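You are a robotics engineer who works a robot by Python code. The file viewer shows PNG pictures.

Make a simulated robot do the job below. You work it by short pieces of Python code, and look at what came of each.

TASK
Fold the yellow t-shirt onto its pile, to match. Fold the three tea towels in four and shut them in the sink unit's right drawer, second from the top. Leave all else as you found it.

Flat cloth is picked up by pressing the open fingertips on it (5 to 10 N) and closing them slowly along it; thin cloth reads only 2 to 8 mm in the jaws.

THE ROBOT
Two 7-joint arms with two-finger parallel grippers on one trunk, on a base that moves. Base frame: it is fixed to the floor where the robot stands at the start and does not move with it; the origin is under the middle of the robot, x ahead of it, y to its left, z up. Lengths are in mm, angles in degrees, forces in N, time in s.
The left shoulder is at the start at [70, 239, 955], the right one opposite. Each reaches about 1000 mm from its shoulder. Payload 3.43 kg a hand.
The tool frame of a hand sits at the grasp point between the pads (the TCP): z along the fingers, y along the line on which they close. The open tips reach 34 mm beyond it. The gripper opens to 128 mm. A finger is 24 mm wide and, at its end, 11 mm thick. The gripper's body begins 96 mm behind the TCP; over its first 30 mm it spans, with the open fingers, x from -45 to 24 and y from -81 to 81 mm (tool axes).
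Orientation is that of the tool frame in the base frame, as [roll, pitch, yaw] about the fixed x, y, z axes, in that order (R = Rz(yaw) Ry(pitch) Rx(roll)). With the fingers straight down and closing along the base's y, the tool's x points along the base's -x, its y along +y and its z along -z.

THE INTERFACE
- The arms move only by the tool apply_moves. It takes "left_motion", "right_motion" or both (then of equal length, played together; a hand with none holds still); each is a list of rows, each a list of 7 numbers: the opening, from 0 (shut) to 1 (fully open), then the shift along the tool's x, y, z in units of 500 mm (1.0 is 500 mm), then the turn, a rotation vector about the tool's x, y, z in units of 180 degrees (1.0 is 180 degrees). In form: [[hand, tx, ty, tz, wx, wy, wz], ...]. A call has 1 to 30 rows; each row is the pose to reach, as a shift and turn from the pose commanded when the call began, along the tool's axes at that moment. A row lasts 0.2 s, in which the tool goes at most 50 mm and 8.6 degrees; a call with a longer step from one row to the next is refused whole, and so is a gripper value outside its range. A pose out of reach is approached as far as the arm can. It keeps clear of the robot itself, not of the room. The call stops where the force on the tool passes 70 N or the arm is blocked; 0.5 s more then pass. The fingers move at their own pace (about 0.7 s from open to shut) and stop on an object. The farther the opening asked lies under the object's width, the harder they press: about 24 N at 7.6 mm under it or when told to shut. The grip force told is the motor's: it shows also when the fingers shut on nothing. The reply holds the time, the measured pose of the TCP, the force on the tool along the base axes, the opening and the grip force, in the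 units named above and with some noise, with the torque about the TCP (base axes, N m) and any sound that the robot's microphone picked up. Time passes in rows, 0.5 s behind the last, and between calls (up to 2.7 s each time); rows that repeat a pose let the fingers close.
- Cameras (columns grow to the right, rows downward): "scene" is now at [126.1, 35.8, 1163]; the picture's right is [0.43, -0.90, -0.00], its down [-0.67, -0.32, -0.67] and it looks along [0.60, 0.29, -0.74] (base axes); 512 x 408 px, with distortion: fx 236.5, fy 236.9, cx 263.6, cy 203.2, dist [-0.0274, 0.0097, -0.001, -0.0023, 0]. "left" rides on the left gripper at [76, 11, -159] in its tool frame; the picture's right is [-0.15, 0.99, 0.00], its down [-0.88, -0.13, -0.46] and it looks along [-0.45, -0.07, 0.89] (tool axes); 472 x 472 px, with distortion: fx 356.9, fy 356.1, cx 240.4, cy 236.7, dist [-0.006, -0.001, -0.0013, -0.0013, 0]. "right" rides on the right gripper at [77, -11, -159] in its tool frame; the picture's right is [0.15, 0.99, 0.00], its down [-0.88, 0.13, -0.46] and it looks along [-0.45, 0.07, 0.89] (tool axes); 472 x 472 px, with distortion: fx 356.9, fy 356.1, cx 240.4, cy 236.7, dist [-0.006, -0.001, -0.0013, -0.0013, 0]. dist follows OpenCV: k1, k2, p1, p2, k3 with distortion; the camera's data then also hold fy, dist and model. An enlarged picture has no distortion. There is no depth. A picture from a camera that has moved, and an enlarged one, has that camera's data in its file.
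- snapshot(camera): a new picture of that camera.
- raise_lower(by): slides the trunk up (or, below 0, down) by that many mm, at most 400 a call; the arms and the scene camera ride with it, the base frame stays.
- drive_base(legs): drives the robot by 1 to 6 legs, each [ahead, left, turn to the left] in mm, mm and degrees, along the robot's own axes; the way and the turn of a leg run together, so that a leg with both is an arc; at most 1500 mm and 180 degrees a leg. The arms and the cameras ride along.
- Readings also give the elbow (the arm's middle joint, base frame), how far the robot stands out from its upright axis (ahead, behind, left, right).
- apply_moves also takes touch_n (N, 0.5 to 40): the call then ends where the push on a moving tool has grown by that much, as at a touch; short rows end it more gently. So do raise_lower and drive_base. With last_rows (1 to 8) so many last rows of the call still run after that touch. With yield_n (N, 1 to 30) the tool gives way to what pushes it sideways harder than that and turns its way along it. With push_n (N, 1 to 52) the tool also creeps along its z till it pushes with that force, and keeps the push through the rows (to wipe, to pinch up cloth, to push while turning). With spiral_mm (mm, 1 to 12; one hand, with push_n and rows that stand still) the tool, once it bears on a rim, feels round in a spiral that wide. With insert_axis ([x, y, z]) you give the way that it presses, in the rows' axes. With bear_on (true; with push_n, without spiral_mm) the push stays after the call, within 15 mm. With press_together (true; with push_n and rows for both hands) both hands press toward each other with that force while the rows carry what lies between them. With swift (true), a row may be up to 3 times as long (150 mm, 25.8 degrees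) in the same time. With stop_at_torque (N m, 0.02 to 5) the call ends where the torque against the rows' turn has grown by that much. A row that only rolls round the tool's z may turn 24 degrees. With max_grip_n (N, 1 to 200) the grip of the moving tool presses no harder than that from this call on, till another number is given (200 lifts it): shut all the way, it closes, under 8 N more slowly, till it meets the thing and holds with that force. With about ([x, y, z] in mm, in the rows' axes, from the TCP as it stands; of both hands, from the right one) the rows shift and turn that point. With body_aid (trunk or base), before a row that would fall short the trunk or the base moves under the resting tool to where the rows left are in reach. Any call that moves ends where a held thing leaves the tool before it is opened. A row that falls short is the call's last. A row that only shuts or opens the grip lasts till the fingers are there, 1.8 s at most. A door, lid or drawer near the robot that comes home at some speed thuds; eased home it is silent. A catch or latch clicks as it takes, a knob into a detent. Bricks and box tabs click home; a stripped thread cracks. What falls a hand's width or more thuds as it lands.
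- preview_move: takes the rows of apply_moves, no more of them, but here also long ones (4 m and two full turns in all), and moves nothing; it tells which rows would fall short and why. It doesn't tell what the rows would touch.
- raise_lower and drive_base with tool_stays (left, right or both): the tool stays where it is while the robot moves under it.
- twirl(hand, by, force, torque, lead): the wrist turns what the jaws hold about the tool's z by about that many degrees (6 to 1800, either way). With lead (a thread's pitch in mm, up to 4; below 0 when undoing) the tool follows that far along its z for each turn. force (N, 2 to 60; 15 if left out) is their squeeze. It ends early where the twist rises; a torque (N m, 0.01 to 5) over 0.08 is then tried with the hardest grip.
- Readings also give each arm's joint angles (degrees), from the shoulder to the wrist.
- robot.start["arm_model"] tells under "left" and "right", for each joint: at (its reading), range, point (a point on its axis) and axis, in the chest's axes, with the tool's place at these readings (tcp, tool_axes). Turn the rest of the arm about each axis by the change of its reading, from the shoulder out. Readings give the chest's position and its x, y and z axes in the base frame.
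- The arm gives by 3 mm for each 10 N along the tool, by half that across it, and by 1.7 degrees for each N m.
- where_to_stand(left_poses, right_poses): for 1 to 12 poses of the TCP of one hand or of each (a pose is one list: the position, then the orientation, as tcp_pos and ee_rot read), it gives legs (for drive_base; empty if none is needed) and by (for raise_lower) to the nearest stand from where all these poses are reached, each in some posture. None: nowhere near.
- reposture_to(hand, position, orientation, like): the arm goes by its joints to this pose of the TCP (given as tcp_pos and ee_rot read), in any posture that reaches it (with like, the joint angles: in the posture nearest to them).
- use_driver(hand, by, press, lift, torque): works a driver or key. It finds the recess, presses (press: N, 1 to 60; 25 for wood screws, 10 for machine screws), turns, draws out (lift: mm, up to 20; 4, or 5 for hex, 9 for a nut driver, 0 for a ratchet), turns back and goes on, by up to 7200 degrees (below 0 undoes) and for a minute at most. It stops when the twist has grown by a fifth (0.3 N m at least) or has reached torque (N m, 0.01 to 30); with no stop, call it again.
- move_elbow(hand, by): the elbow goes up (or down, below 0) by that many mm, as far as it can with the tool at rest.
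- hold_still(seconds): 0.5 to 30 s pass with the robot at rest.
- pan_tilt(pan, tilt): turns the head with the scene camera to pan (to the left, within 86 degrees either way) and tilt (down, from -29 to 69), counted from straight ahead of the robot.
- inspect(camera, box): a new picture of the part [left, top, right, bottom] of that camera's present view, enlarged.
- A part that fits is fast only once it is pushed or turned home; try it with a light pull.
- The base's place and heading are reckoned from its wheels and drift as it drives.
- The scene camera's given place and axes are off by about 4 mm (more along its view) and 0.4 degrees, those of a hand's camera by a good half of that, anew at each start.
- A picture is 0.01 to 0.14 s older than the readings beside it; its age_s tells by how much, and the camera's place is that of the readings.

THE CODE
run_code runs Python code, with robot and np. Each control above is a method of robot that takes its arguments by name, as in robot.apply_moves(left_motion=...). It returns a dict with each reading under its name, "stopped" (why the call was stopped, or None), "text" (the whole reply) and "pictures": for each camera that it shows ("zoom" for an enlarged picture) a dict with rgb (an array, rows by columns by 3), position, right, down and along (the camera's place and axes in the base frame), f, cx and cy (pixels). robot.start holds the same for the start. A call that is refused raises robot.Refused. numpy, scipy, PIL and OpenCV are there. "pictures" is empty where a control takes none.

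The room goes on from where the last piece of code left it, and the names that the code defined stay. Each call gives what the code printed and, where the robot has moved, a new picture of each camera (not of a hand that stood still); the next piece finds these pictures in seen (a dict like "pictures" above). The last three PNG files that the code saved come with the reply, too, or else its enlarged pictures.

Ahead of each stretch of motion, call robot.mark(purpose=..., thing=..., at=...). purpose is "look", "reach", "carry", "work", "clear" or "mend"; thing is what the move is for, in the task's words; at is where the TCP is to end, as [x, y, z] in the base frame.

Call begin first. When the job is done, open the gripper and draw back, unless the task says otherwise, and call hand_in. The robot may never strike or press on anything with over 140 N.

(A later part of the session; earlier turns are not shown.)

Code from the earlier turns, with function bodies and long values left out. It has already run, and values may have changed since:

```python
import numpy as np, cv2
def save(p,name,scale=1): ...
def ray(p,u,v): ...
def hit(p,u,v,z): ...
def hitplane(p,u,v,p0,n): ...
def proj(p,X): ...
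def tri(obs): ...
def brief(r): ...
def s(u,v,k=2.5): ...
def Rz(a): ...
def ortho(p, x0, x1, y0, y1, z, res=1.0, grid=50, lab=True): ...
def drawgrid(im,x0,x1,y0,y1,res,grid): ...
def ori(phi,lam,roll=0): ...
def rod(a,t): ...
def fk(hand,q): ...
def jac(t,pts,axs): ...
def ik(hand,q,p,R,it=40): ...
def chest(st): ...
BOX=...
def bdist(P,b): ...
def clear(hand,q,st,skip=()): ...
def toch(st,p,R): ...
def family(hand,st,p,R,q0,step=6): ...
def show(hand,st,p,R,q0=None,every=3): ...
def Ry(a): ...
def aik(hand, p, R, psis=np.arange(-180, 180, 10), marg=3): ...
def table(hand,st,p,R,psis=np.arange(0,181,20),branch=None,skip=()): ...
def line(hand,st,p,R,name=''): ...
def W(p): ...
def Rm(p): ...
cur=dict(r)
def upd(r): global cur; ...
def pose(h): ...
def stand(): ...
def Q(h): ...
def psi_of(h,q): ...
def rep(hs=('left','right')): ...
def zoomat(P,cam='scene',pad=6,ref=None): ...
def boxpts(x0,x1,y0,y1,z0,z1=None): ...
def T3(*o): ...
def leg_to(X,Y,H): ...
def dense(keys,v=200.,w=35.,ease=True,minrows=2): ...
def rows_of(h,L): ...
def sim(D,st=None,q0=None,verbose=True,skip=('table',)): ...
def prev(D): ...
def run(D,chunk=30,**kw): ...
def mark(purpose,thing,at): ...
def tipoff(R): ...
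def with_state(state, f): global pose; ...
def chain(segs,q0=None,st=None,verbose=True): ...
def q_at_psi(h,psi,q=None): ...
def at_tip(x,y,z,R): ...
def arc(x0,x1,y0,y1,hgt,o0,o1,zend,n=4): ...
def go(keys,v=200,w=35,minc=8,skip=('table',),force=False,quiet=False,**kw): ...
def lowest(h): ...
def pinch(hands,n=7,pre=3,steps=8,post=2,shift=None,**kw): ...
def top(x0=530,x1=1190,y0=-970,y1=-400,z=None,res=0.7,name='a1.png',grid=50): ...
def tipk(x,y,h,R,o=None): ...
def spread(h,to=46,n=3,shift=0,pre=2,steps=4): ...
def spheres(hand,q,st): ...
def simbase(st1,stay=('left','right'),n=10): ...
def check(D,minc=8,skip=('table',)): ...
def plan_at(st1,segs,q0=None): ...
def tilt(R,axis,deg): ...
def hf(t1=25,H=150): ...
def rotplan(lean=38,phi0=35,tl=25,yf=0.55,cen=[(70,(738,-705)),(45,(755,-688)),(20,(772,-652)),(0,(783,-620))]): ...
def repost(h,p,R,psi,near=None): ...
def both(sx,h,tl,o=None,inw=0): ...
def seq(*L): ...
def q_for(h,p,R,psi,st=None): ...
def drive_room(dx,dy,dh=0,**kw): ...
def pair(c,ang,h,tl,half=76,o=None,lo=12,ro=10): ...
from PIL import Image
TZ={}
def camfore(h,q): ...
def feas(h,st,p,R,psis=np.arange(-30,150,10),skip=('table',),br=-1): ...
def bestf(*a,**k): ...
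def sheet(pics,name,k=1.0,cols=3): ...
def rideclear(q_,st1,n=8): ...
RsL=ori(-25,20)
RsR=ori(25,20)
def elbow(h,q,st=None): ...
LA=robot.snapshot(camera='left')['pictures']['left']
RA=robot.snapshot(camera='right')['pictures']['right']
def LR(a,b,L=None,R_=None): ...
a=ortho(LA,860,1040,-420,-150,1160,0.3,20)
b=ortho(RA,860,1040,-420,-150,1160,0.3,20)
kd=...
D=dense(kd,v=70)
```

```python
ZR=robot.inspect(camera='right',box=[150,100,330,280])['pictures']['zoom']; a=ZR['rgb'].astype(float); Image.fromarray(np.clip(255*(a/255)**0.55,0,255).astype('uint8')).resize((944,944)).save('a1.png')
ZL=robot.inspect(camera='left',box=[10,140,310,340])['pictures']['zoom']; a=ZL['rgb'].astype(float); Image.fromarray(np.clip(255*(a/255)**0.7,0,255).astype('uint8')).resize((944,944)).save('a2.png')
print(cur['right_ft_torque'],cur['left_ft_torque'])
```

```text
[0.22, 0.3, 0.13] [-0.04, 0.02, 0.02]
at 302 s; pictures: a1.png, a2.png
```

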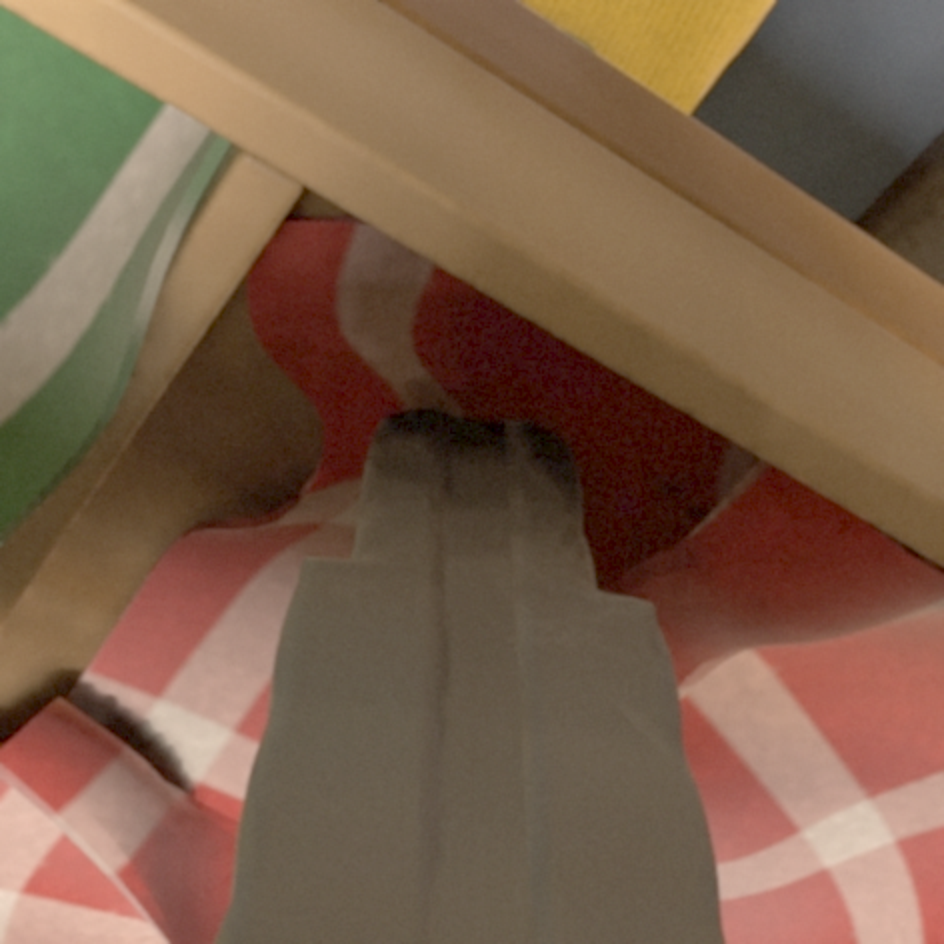

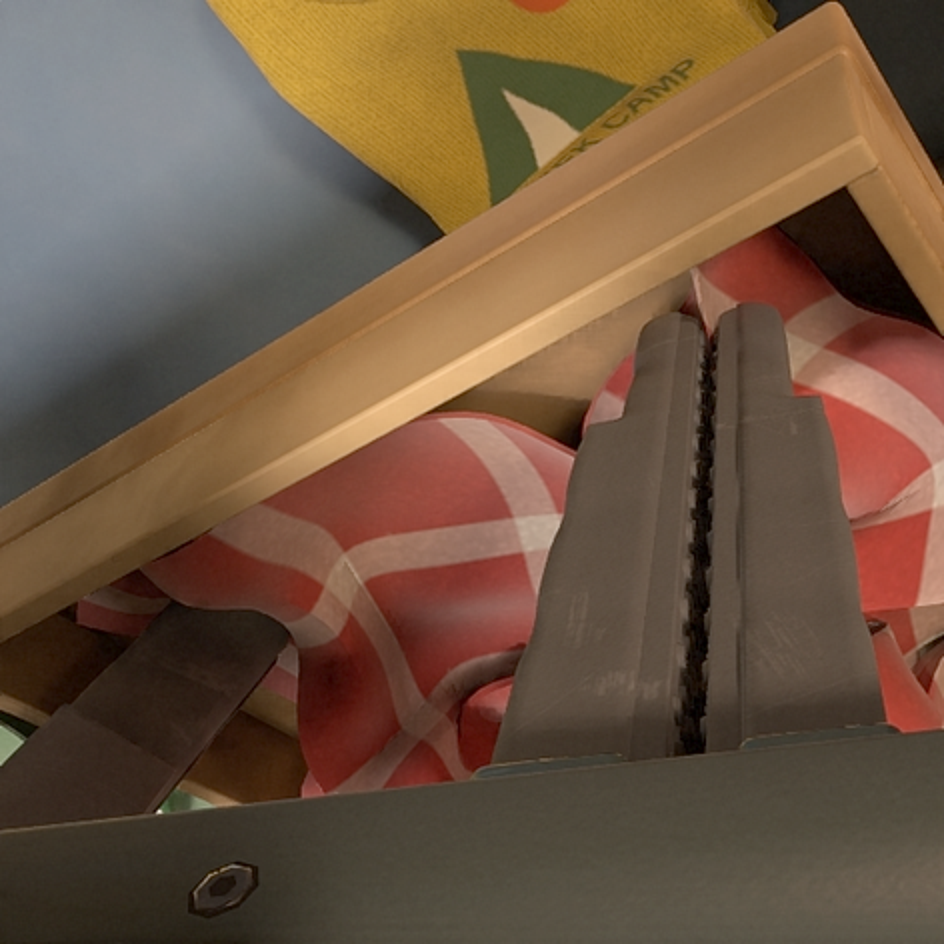

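```python
kl={'left':[(at_tip(903,-215,1207,RsL),RsL,0)],'right':[(at_tip(903,-367,1207,RsR),RsR,0)]}
mark('carry','red tea towel',kl['left'][-1][0]); go(kl,v=90)
ZR=robot.inspect(camera='right',box=[120,80,360,320])['pictures']['zoom']; a=ZR['rgb'].astype(float); Image.fromarray(np.clip(255*(a/255)**0.6,0,255).astype('uint8')).resize((944,944)).save('a1.png')
Z_=zoomat(boxpts(870,1000,-420,-170,1150,1260)); save(Z_,'a2.png',2)
```

```text
left rows 6 err 0.1 clear (46, 'wshelf', 'body', 4) table (503, 0) psi 81..81 end 81 lim 30 q [ 91.   8. -80.  44.  80. -79.  11.]
right rows 6 err 0.1 clear (102, 'shelf', 'body', 0) table (504, 0) psi 88..89 end 88 lim 35 q [ 94.  12. -88.  48.  87. -76.  11.]
 arms apart (24, 0)
  >> ["left joints allow a turn about the tool's z of: [180.0, -160.0]", "right joints allow a turn about the tool's z of: [160.0, -180.0]", 'stops so far: 1']
t 303.6 stopped None stand [  47.  -274.2    0.3 1401.8]
 l p [ 901.6 -213.5 1239.1] z [0.31, -0.15, -0.94] y [0.42, 0.91, -0.0] F [-0.3 -0.   0.1] w 2.1 g 24.1
    q [ 91.   8. -79.  46.  79. -79.  12.] psi 80 clear (47, 'wshelf', 'body')
 r p [ 902.3 -368.2 1238.6] z [0.3, 0.14, -0.94] y [-0.42, 0.91, 0.0] F [ 1.5 -1.5 -0.3] w 0.0 g 16.3
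    q [ 94.  13. -87.  49.  86. -76.  12.] psi 88 clear (148, 'shelf', 'body')
at 304 s; pictures: scene, right, left, a1.png, a2.png
```

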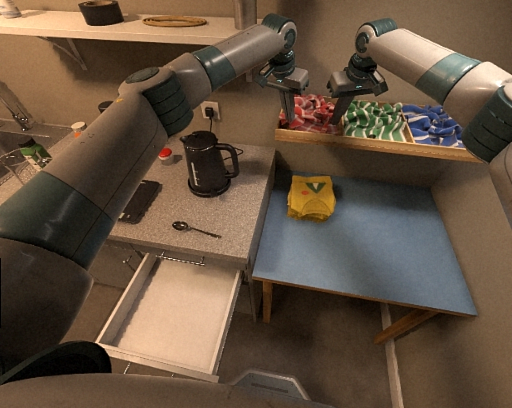

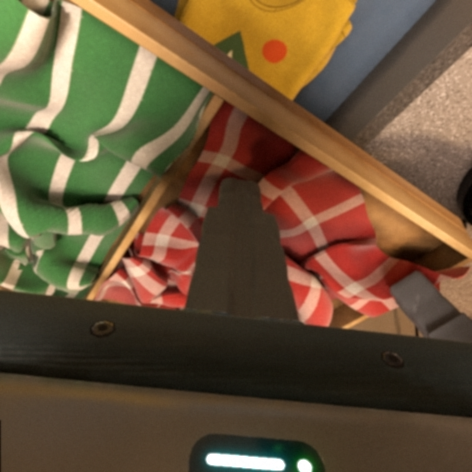

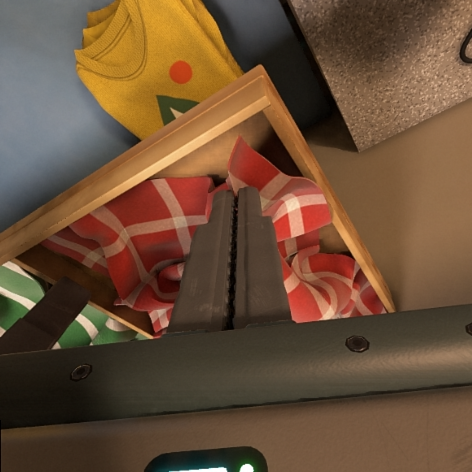

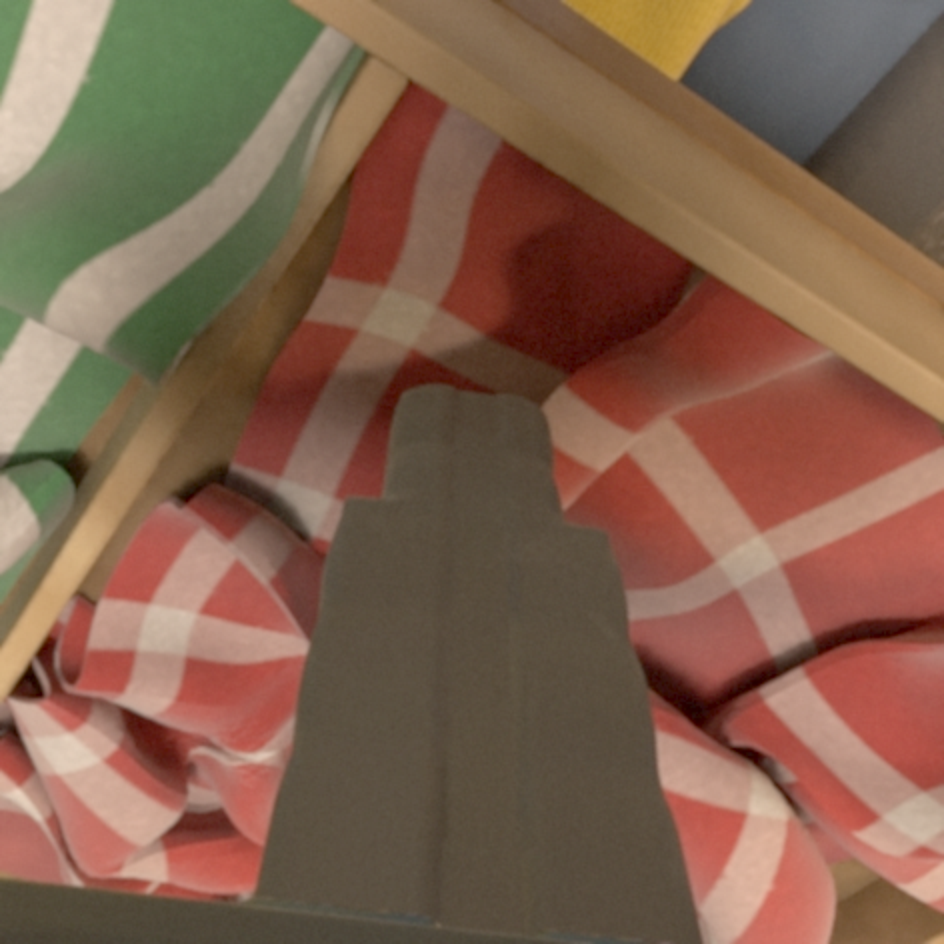

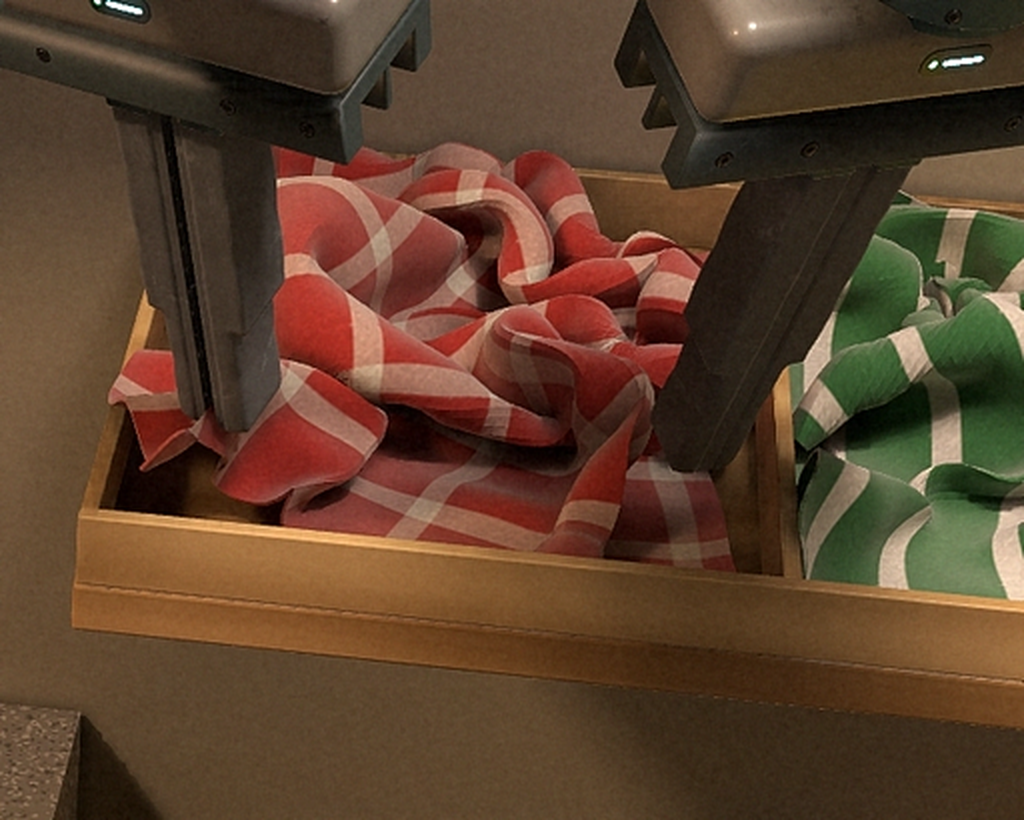

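```python
RsR2=ori(17,12)
kd={'right':[(at_tip(902,-360,1195,RsR2),RsR2,38),(at_tip(900,-360,1166,RsR2),RsR2,38)]}
D=dense(kd,v=70); print(robot.preview_move(right_motion=rows_of('right',D['right']))['text'][:600])
mark('mend','red tea towel',kd['right'][-1][0]); go(kd,v=70)
r=pinch(('right',),n=8,pre=4,steps=8,post=2)
```

```text
every row is in reach
right rows 7 err 0.1 clear (109, 'shelf', 'body', 6) table (511, 6) psi 88..89 end 89 lim 24 q [ 92.   3. -89.  31.  87. -81.  11.]
 arms apart (23, 2)
  >> ["right joints allow a turn about the tool's z of: [160.0, -180.0]", 'stops so far: 1']
t 306.5 stopped None stand [  47.1 -274.1    0.3 1401.8]
 r p [ 902.5 -358.6 1201. ] z [0.2, 0.06, -0.98] y [-0.29, 0.96, -0.0] F [ 0.7 -2.1  0.3] w 39.1 g 0.1
    q [ 92.   4. -88.  34.  86. -81.  13.] psi 88 clear (116, 'shelf', 'body')
['stops so far: 1']
t 314.5 stopped None stand [  45.6 -273.7    0.3 1401.8]
 r p [ 902.8 -357.3 1198.3] z [0.2, 0.06, -0.98] y [-0.29, 0.96, 0.0] F [ 1.8 -0.4  8.6] w 4.4 g 5.0
    q [ 92.   4. -87.  33.  85. -81.  12.] psi 87 clear (112, 'shelf', 'body')
[array([ 900.3, -358. , 1163. ])]
at 315 s; pictures: scene, right
```

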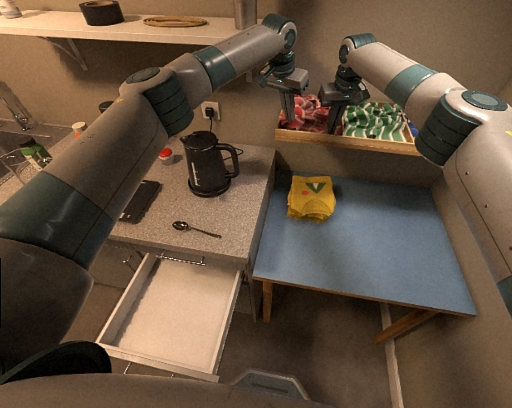

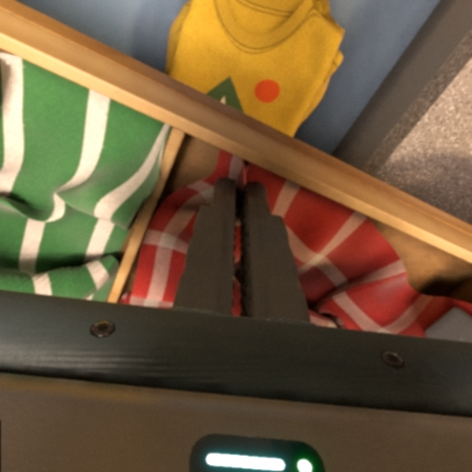

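```python
print(cur['text'])
r=robot.inspect(camera='right',box=[140,110,340,310]); ZR=r['pictures']['zoom']; a=ZR['rgb'].astype(float); Image.fromarray(np.clip(255*(a/255)**0.6,0,255).astype('uint8')).resize((944,944)).save('a1.png')
print({k:v for k,v in r.items() if k not in('pictures',)})
```

```text
time: 314.5
left_tcp_pos: [925.7, -21.0, 1239.6]
left_ee_rot: [-179.8, 20.0, 167.0]
left_wrist_force: [0.3, -0.1, 0.1]
left_mean force: [0.2, 0.03, -0.04]
left_ft_torque: [-0.01, 0.07, 0.01]
left_width: 2.1
left_grasp_force: 23.9
left_joint angles: [91.2, 8.2, -79.0, 46.0, 78.8, -79.1, 12.2]
left_elbow: [525.0, 108.0, 1417.0]
right_tcp_pos: [957.4, -161.8, 1198.3]
right_ee_rot: [179.9, 12.2, -150.9]
right_wrist_force: [1.8, 0.0, 8.6]
right_mean force: [1.49, -0.23, 8.04]
right_ft_torque: [0.19, 0.41, 0.05]
right_width: 4.4
right_grasp_force: 5.0
right_joint angles: [91.5, 4.1, -86.6, 33.3, 85.2, -81.0, 12.4]
right_elbow: [634.0, -386.0, 1415.0]
right joints allow a turn about the tool's z of: [160.0, -180.0]
trunk travel left (down, up): [-882.0, 58.0]
robot x, y, heading: [94.6, -255.0, 12.5]
stands out: [890.0, 300.0, 350.0, 310.0]
chest position: [101.5, -258.2, 1401.8]
chest axes: [[0.9772, 0.2122, -0.0046], [-0.2122, 0.9772, -0.0003], [0.0044, 0.0013, 1.0]]
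head pan, tilt: [10.1, 48.0]
stops so far: 1
{'stopped': None, 'text': '2.35 times; it has an f, cx and cy of its own', '2.35 times; it has an f, cx and cy of its own': ''}
at 315 s; pictures: a1.png
```

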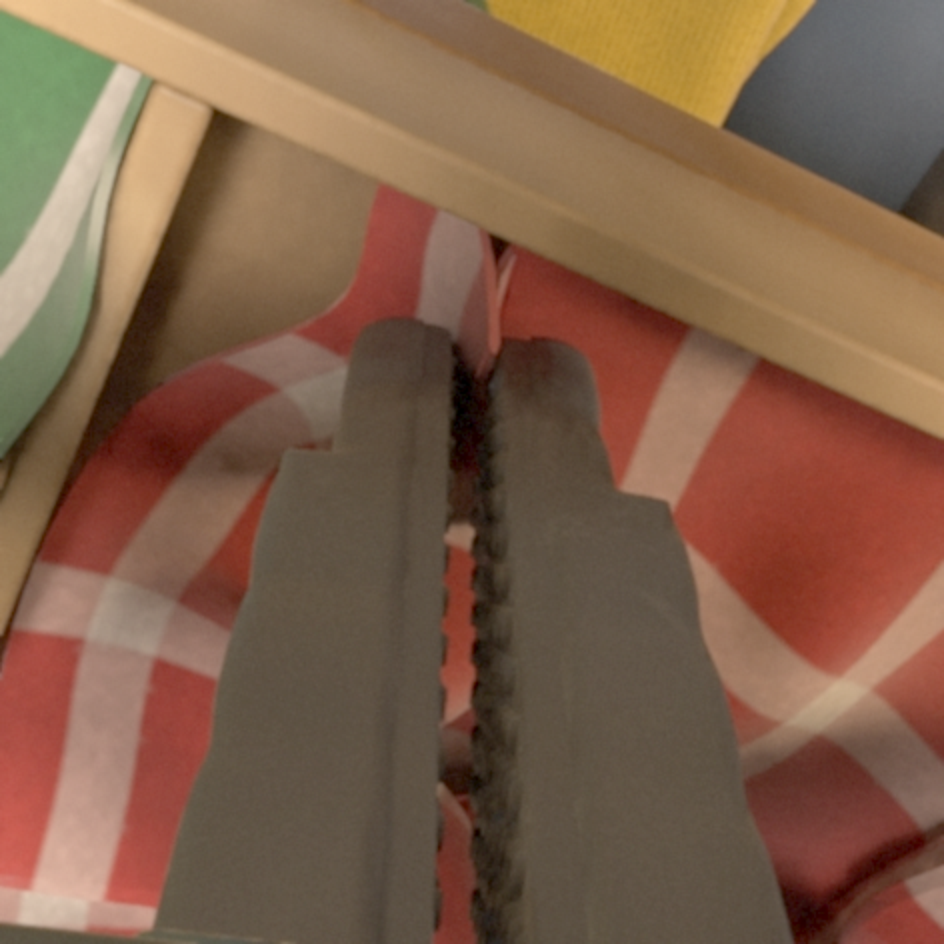

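```python
r=upd(robot.apply_moves(right_motion=[[0,0,0,0,0,0,0]])); rep(('right',))
```

```text
t 314.8 stopped None stand [  45.8 -273.6    0.3 1401.8]
 r p [ 902.9 -357.3 1198.3] z [0.2, 0.06, -0.98] y [-0.29, 0.96, 0.0] F [ 1.8 -0.5  7.7] w 4.4 g 4.8
    q [ 92.   4. -86.  33.  85. -81.  12.] psi 87 clear (112, 'shelf', 'body')
at 315 s; pictures: scene
```

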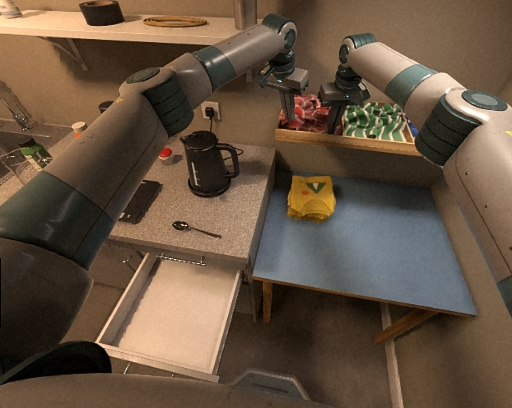

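```python
RsR3=ori(20,16)
kl={'right':[(at_tip(900,-368,1207,RsR3),RsR3,0)]}
mark('carry','red tea towel',kl['right'][-1][0]); go(kl,v=80,max_grip_n=200)
Z_=zoomat(boxpts(870,1000,-420,-170,1150,1260)); save(Z_,'a2.png',2)
```

```text
right rows 6 err 0.1 clear (108, 'shelf', 'body', 0) table (510, 0) psi 86..87 end 86 lim 26 q [ 94.   9. -86.  42.  85. -81.  13.]
 arms apart (27, 3)
  >> ["right joints allow a turn about the tool's z of: [160.0, -180.0]", 'stops so far: 1']
t 317.4 stopped None stand [  47.3 -274.     0.3 1401.8]
 r p [ 901.  -368.4 1238.1] z [0.26, 0.09, -0.96] y [-0.34, 0.94, -0.0] F [ 1.1 -1.1  0.1] w 2.1 g 23.9
    q [ 94.  10. -85.  44.  84. -81.  14.] psi 86 clear (151, 'shelf', 'body')
at 317 s; pictures: scene, right, a2.png
```

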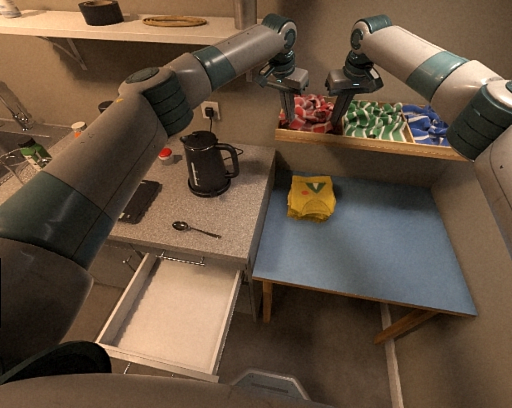

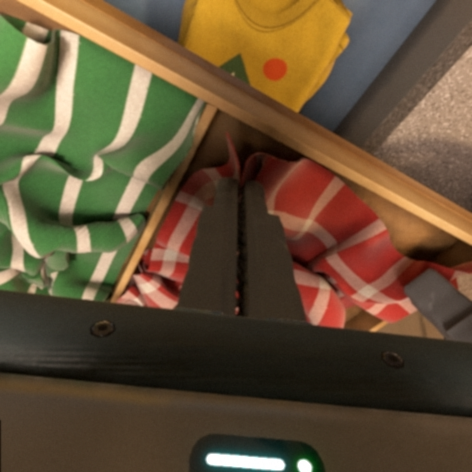

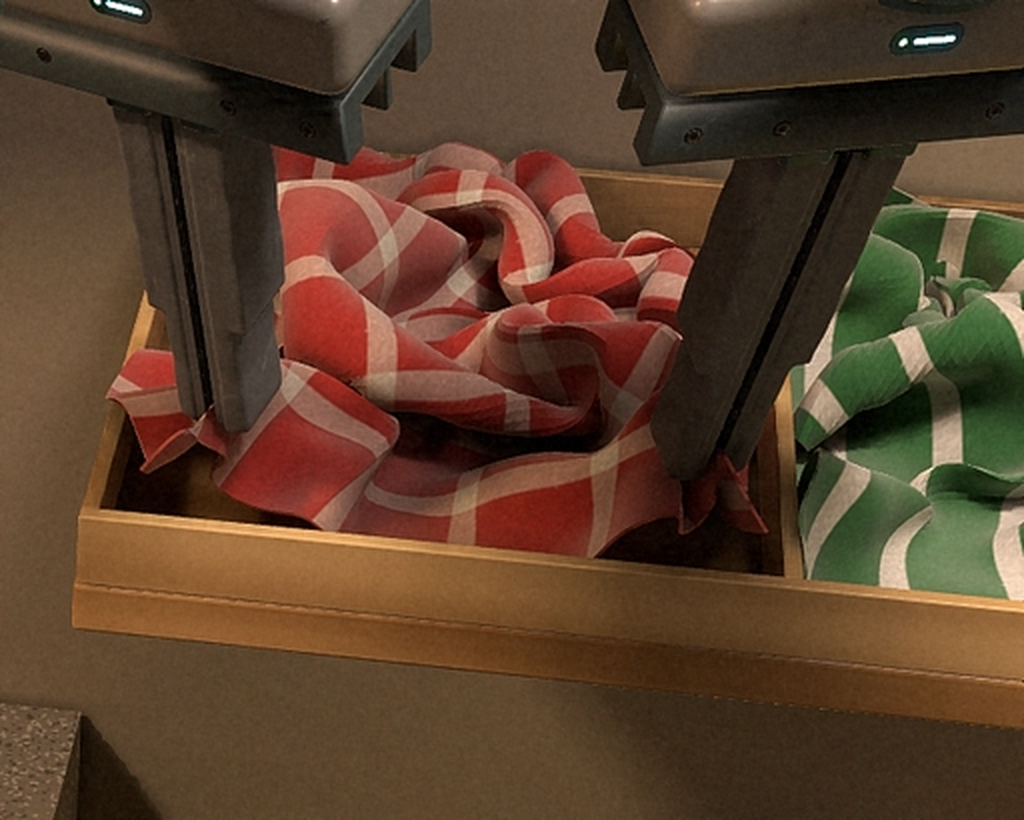

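```python
def tw(x,yc,z,half,tl,toe=20,o=0,ang=0):
    n=np.array([-np.sin(np.radians(ang)),np.cos(np.radians(ang))]); c=np.array([x,yc])
    A=ori(-toe+ang,tl); B=ori(toe+ang,tl)
    return {'left':(at_tip(*(c+half*n),z,A),A,o),'right':(at_tip(*(c-half*n),z,B),B,o)}
def trace(segs,st=None,q0=None,every=3,state0=None):
    st=st or stand(); q={h:(q0 or {}).get(h,Q(h)) for h in ('left','right')}; state=dict(state0 or {})
    for keys in segs:
        D=with_state(state,lambda:dense(keys)); N=len(next(iter(D.values())))
        for i in range(N):
            txt=''
            for h in D:
                q[h],e=ik(h,q[h],*toch(st,*D[h][i][:2])); c=clear(h,q[h],st,('table',))
                txt+=f" |{h[0]} {D[h][i][0].round().astype(int)} q{q[h].round().astype(int)} psi{psi_of(h,q[h]):.0f} cf{camfore(h,q[h]):.0f} {c[0]}{c[1]}/{c[2]}"+(' ERR%.0f'%(e*300) if e*300>2 else '')
            if i%every==0 or i==N-1: print(i,txt)
        state.update({h:L[-1] for h,L in D.items()}); print()
    return q
st_=(*stand()[:3],1457)
stt={h:(pose(h)[0]+[0,0,1457-stand()[3]],pose(h)[1],0) for h in ('left','right')}
s1=seq(tw(860,-298,1335,92,28,22),tw(745,-335,1395,94,30,20))
s2=seq(tw(600,-385,1360,94,18,18),tw(512,-400,1215,94,9,18))
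s3=seq(tw(560,-400,1190,94,12),tw(770,-400,1000,94,20))
s4=seq(tw(660,-400,900,94,18),tw(565,-400,790,94,12))
trace([s1,s2,s3,s4],st_,state0=stt);
```

```text
0  |l [ 899 -212 1300] q[ 91   9 -79  47  79 -79  13] psi80 cf15 45wshelf/body |r [ 899 -370 1300] q[ 93  10 -85  45  84 -81  15] psi86 cf13 204shelf/body
3  |l [ 850 -203 1372] q[ 94  20 -78  73  76 -80  31] psi81 cf17 110wshelf/body |r [ 850 -394 1372] q[ 97  26 -83  75  80 -76  29] psi85 cf19 191wallR/elbow
6  |l [ 762 -228 1423] q[ 98  23 -76  91  76 -87  47] psi82 cf16 218wshelf/body |r [ 762 -425 1423] q[102  36 -81  96  82 -82  41] psi84 cf17 123wallR/elbow
8  |l [ 737 -238 1429] q[ 99  23 -76  96  77 -88  52] psi82 cf17 245wshelf/body |r [ 737 -432 1429] q[102  38 -81 101  82 -83  44] psi84 cf17 108wallR/elbow

0  |l [ 730 -241 1429] q[ 99  23 -76  96  77 -89  53] psi83 cf17 251wshelf/body |r [ 730 -434 1429] q[103  39 -81 102  83 -84  44] psi84 cf17 105wallR/elbow
3  |l [ 642 -277 1414] q[100  19 -76 105  84 -96  67] psi85 cf20 325wshelf/body |r [ 642 -467 1414] q[104  45 -80 114  90 -90  52] psi84 cf14 66wallR/elbow
6  |l [ 554 -301 1347] q[ 97  15 -78 114  88 -98  81] psi86 cf26 340wshelf/elbow |r [ 554 -488 1347] q[101  51 -82 128  94 -92  60] psi85 cf18 37wallR/elbow
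9  |l [ 518 -307 1257] q[ 89  14 -84 119  83 -95  86] psi86 cf30 294kettle/elbow |r [ 518 -493 1257] q[ 93  52 -88 134  86 -88  64] psi89 cf23 28wallR/elbow
10  |l [ 516 -307 1250] q[ 89  14 -84 119  83 -95  86] psi86 cf30 290kettle/elbow |r [ 516 -493 1250] q[ 92  52 -88 134  86 -88  64] psi89 cf23 28wallR/elbow

0  |l [ 523 -307 1247] q[ 88  14 -85 118  82 -94  85] psi86 cf30 289kettle/elbow |r [ 523 -493 1247] q[ 92  52 -88 133  85 -87  63] psi89 cf23 29wallR/elbow
3  |l [ 608 -307 1194] q[ 84  16 -89 108  71 -87  71] psi86 cf28 265shelf/body |r [ 608 -493 1194] q[ 86  50 -91 121  74 -79  51] psi90 cf24 39wallR/elbow
6  |l [ 698 -306 1117] q[ 78  14 -92  91  64 -76  59] psi87 cf29 157shelf/body |r [ 698 -494 1117] q[ 79  45 -92 104  68 -69  42] psi92 cf28 70wallR/elbow
9  |l [ 763 -305 1042] q[ 73  10 -93  74  60 -66  50] psi86 cf31 86shelf/body |r [ 763 -495 1042] q[ 73  38 -93  87  66 -59  35] psi93 cf32 86shelf/body
10  |l [ 768 -305 1035] q[ 73  10 -93  72  60 -65  49] psi86 cf32 82shelf/body |r [ 768 -495 1035] q[ 73  38 -93  85  66 -58  34] psi93 cf32 82shelf/body

0  |l [ 762 -305 1031] q[ 72  10 -94  73  60 -65  50] psi86 cf32 87shelf/body |r [ 762 -495 1031] q[ 72  38 -94  86  65 -58  35] psi93 cf32 87shelf/body
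3  |l [ 688 -305  965] q[ 66  12 -98  83  51 -65  60] psi86 cf34 165shelf/body |r [ 688 -495  965] q[ 66  41 -96  95  55 -56  45] psi95 cf34 85switch/elbow
6  |l [ 609 -306  879] q[  59   11 -102   84   45  -64   66] psi84 cf35 108counter/body |r [ 609 -494  879] q[ 57  41 -99  97  46 -54  52] psi97 cf35 72switch/elbow
9  |l [ 568 -307  825] q[  54   10 -104   81   43  -63   67] psi83 cf35 91counter/body |r [ 568 -493  825] q[  52   40 -101   95   43  -53   54] psi98 cf36 81switch/elbow
at 317 s; pictures: none, as the robot has not moved
```

```python
mark('carry','red tea towel',s1['left'][-1][0])
r=upd(robot.raise_lower(by=55))
s1=seq(tw(860,-296,1335,90,28,22),tw(760,-322,1400,92,30,20))
go(s1,v=170)
Z_=zoomat(boxpts(720,1000,-480,-170,1150,1420)); save(Z_,'a2.png',2)
```

```text
left rows 9 err 0.1 clear (45, 'wshelf', 'body', 0) table (603, 0) psi 80..82 end 82 lim 27 q [ 99.  24. -76.  93.  77. -88.  49.]
right rows 9 err 0.1 clear (125, 'wallR', 'elbow', 8) table (605, 0) psi 85..87 end 85 lim 33 q [103.  36. -82.  97.  83. -82.  43.]
 arms apart (31, 0)
  >> ["left joints allow a turn about the tool's z of: [220.0, -130.0]", "right joints allow a turn about the tool's z of: [130.0, -210.0]", 'stops so far: 1']
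t 321.9 stopped None stand [  46.3 -274.5    0.3 1457. ]
 l p [ 751.7 -228.8 1434.1] z [0.47, -0.17, -0.87] y [0.34, 0.94, 0.0] F [ 0.6  0.4 -0.3] w 2.1 g 24.3
    q [100.  23. -76.  93.  77. -88.  49.] psi 83 clear (240, 'wshelf', 'body')
 r p [ 751.6 -416.9 1435.2] z [0.47, 0.17, -0.87] y [-0.34, 0.94, -0.0] F [ 0.9 -0.6 -0.1] w 2.1 g 24.0
    q [104.  36. -81.  98.  82. -83.  43.] psi 85 clear (124, 'wallR', 'elbow')
at 322 s; pictures: scene, right, left, a2.png
```

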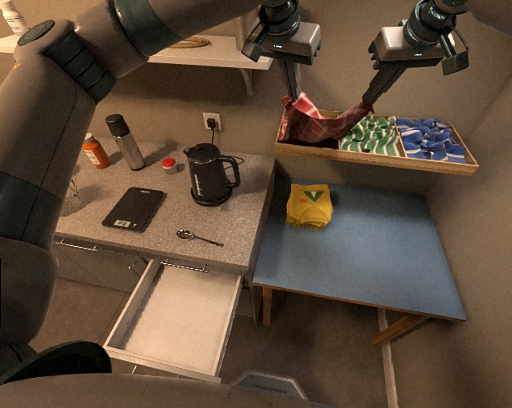

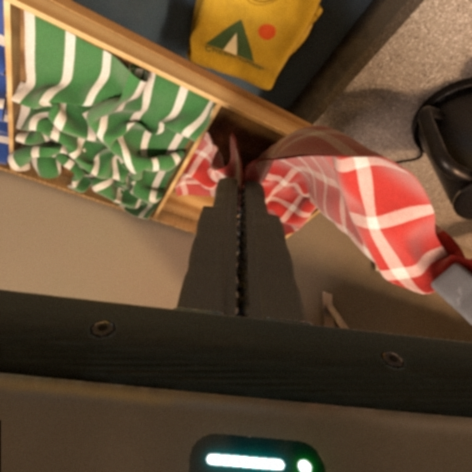

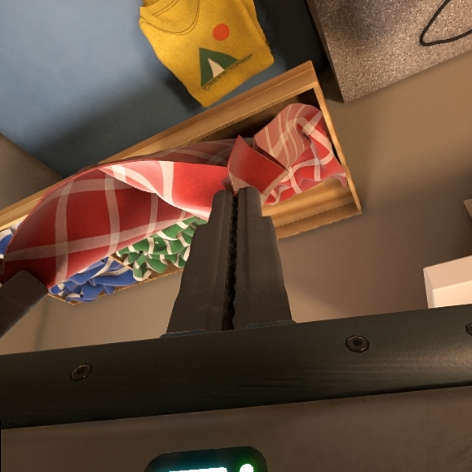

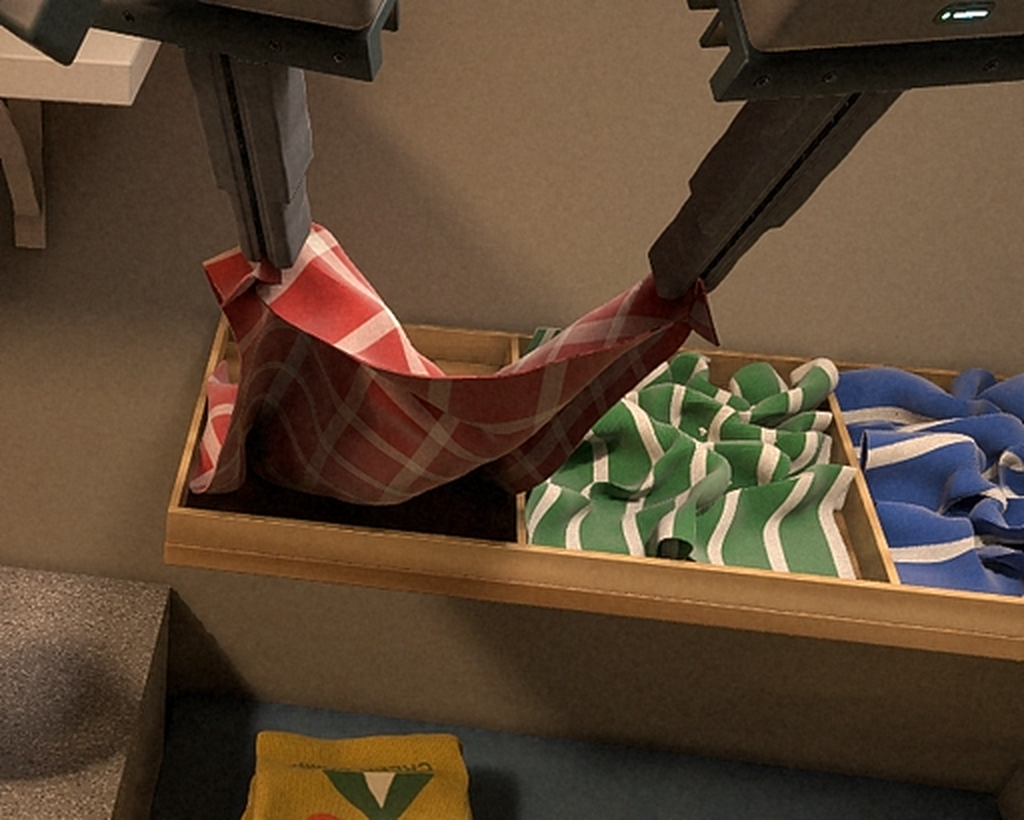

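```python
mark('carry','red tea towel',(530,-200,1410))
r=upd(robot.drive_base(legs=[leg_to(-40,-245,0)])); rep()
s2=seq(tw(600,-296,1400,99,20,16),tw(520,-305,1385,102,12,14))
trace([s2],every=4)
go(s2,v=130)
Z_=zoomat(boxpts(480,900,-480,-150,900,1420)); save(Z_,'a2.png',2)
```

```text
t 323.9 stopped None stand [ -28.5 -251.9   -0.2 1456.9]
 l p [ 676.7 -212.1 1432.1] z [0.47, -0.17, -0.87] y [0.35, 0.94, 0.0] F [ 0.1  0.3 -0.3] w 2.1 g 24.2
    q [100.  23. -76.  93.  77. -88.  49.] psi 83 clear (301, 'wshelf', 'body')
 r p [ 675.9 -399.7 1433.1] z [0.47, 0.17, -0.87] y [-0.33, 0.94, 0.0] F [ 1.1 -1.7  0.1] w 2.1 g 23.8
    q [104.  36. -81.  98.  82. -83.  43.] psi 85 clear (143, 'wallR', 'elbow')
0  |l [ 670 -210 1433] q[100  23 -77  93  78 -88  50] psi83 cf16 299wshelf/body |r [ 670 -399 1434] q[103  35 -81  97  83 -84  44] psi85 cf17 146wallR/elbow
4  |l [ 548 -199 1428] q[ 102   24  -75  105   93 -101   67] psi84 cf16 390wshelf/body |r [ 548 -401 1428] q[107  37 -81 109  97 -96  59] psi87 cf14 137wallR/elbow
6  |l [ 523 -204 1420] q[ 102   24  -75  108   96 -102   71] psi84 cf18 408wshelf/body |r [ 523 -406 1420] q[107  38 -81 113 100 -97  62] psi87 cf15 130wallR/elbow

left rows 9 err 0.1 clear (298, 'wshelf', 'body', 0) table (717, 0) psi 83..84 end 84 lim 13 q [ 102.   24.  -75.  108.   96. -102.   71.]
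right rows 9 err 0.1 clear (130, 'wallR', 'elbow', 8) table (695, 0) psi 85..87 end 87 lim 18 q [107.  38. -81. 113. 100. -97.  62.]
 arms apart (60, 8)
  >> ["left joints allow a turn about the tool's z of: [240.0, -100.0]", "right joints allow a turn about the tool's z of: [110.0, -230.0]", 'stops so far: 1']
t 326.6 stopped None stand [ -32.8 -251.1   -0.2 1457.4]
 l p [ 519.2 -202.7 1421.3] z [0.21, -0.05, -0.98] y [0.24, 0.97, -0.0] F [-0.2  0.1  0.4] w 2.1 g 24.1
    q [106.  24. -78. 108.  98. -98.  71.] psi 88 clear (417, 'wshelf', 'body')
 r p [ 519.1 -405.6 1421.4] z [0.2, 0.05, -0.98] y [-0.24, 0.97, 0.0] F [ 0.7 -1.  -0.8] w 2.1 g 23.7
    q [107.  38. -80. 113. 100. -97.  62.] psi 86 clear (129, 'wallR', 'elbow')
at 327 s; pictures: scene, right, left, a2.png
```

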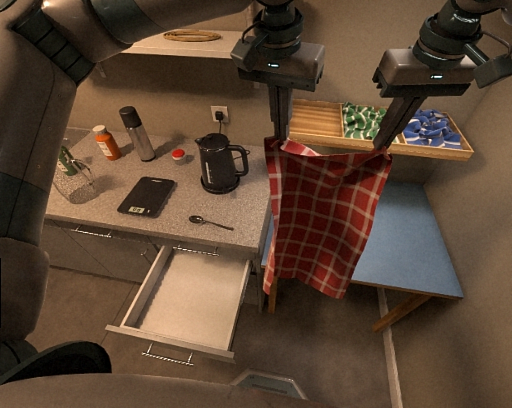

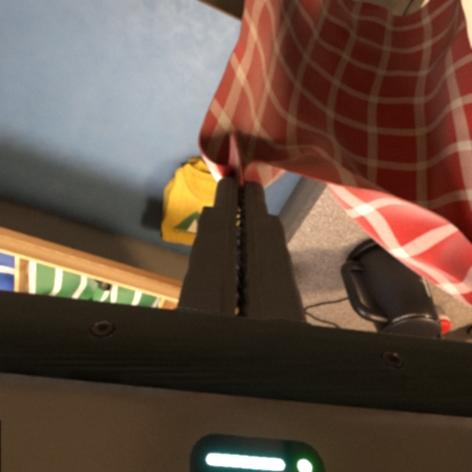

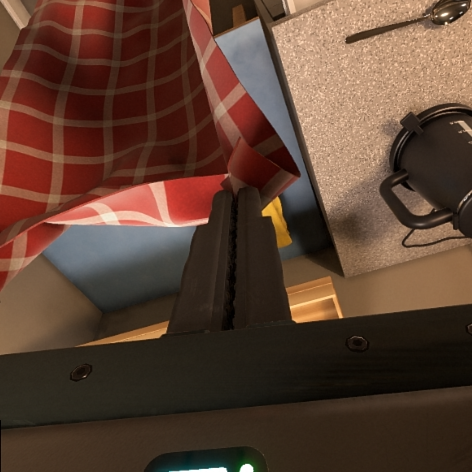

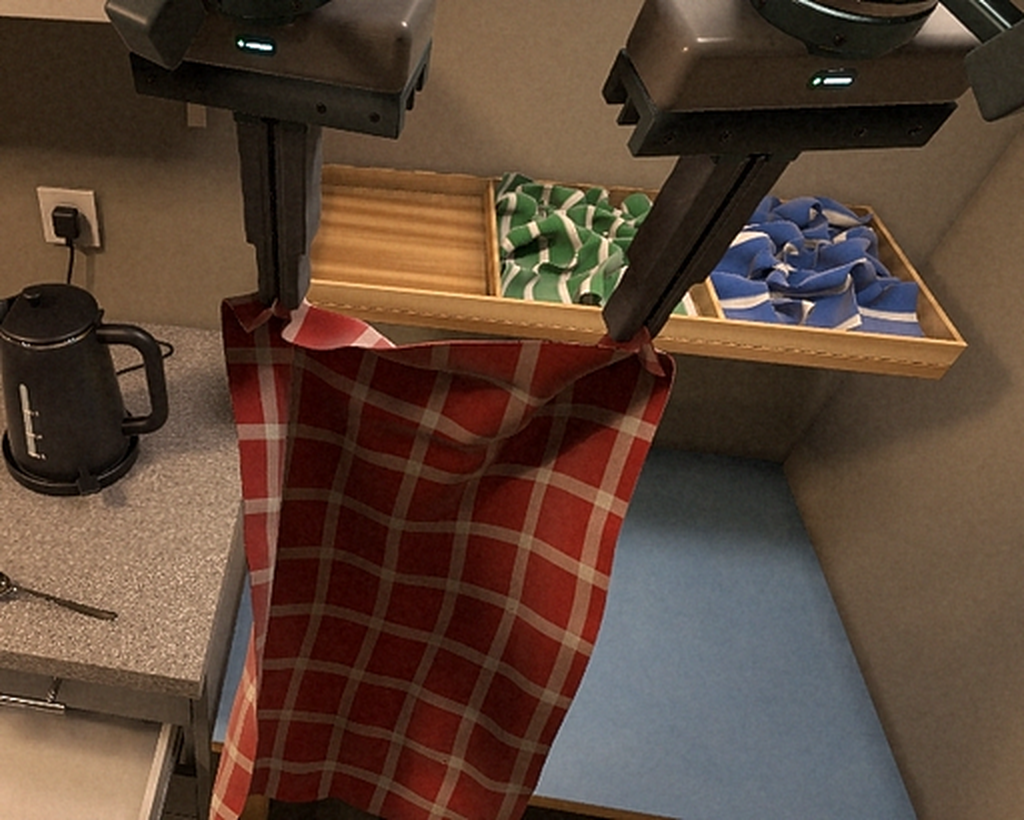

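```python
Z_=zoomat(boxpts(440,600,-470,-140,860,1420)); save(Z_,'a2.png',2)
LA=robot.snapshot(camera='left')['pictures']['left']; RA=robot.snapshot(camera='right')['pictures']['right']
Image.fromarray(np.hstack([LA['rgb'],RA['rgb']])).resize((1888,944),Image.LANCZOS).save('hands.png')
```

```text
at 331 s; pictures: a2.png, hands.png
```

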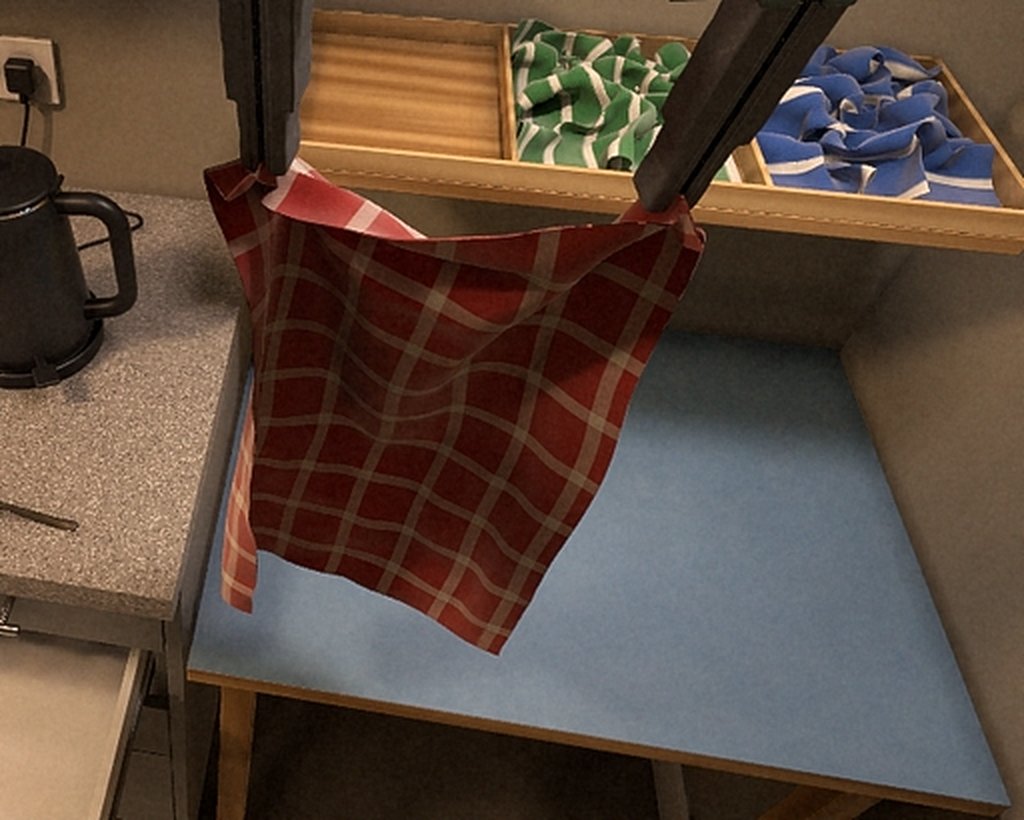

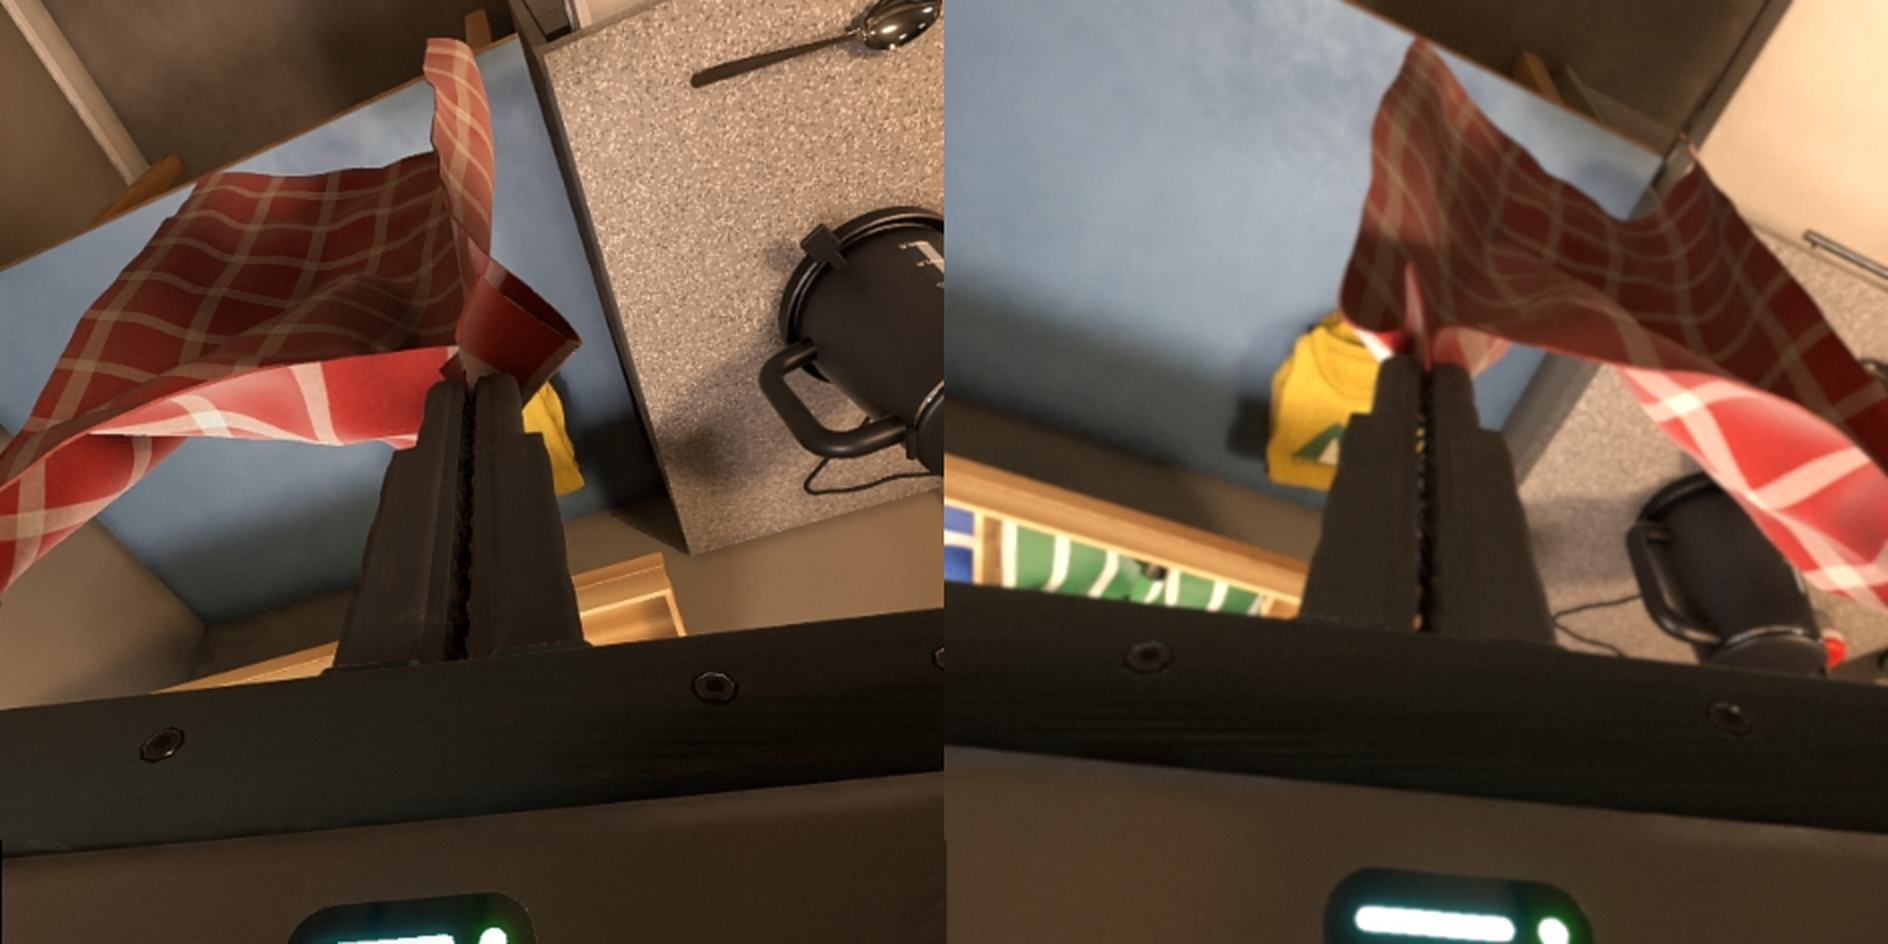

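```python
print('bottom right',LR((200,175),(1418,40)),T3((LA,*s(200,175,2)),(Z_,*s(499,655,2))))
print('bottom left',LR((428,40),(1682,137)),T3((LA,*s(428,40,2)),(Z_,*s(252,613,2))))
print('top edge stripe3', T3((LA,*s(305,364,2)),(Z_,*s(355,229,2))))
print('left ear', T3((LA,*s(580,343,2)),(Z_,*s(205,171,2))))
print(lowest('left'),lowest('right'))
```

```text
bottom right ([505.5, -432.5, 939.6], [1.8, 1.8]) ([498.0, -415.4, 976.1], [1.2, 1.2])
bottom left ([487.0, -216.0, 952.9], [0.3, 0.3]) ([480.2, -212.6, 1011.3], [1.5, 1.5])
top edge stripe3 ([499.0, -249.8, 1373.3], [0.5, 0.5])
left ear ([516.0, -170.0, 1388.0], [1.6, 1.6])
[ 516.7 -202.1 1386. ] [ 516.6 -406.2 1386.1]
at 331 s; pictures: none, as the robot has not moved
```

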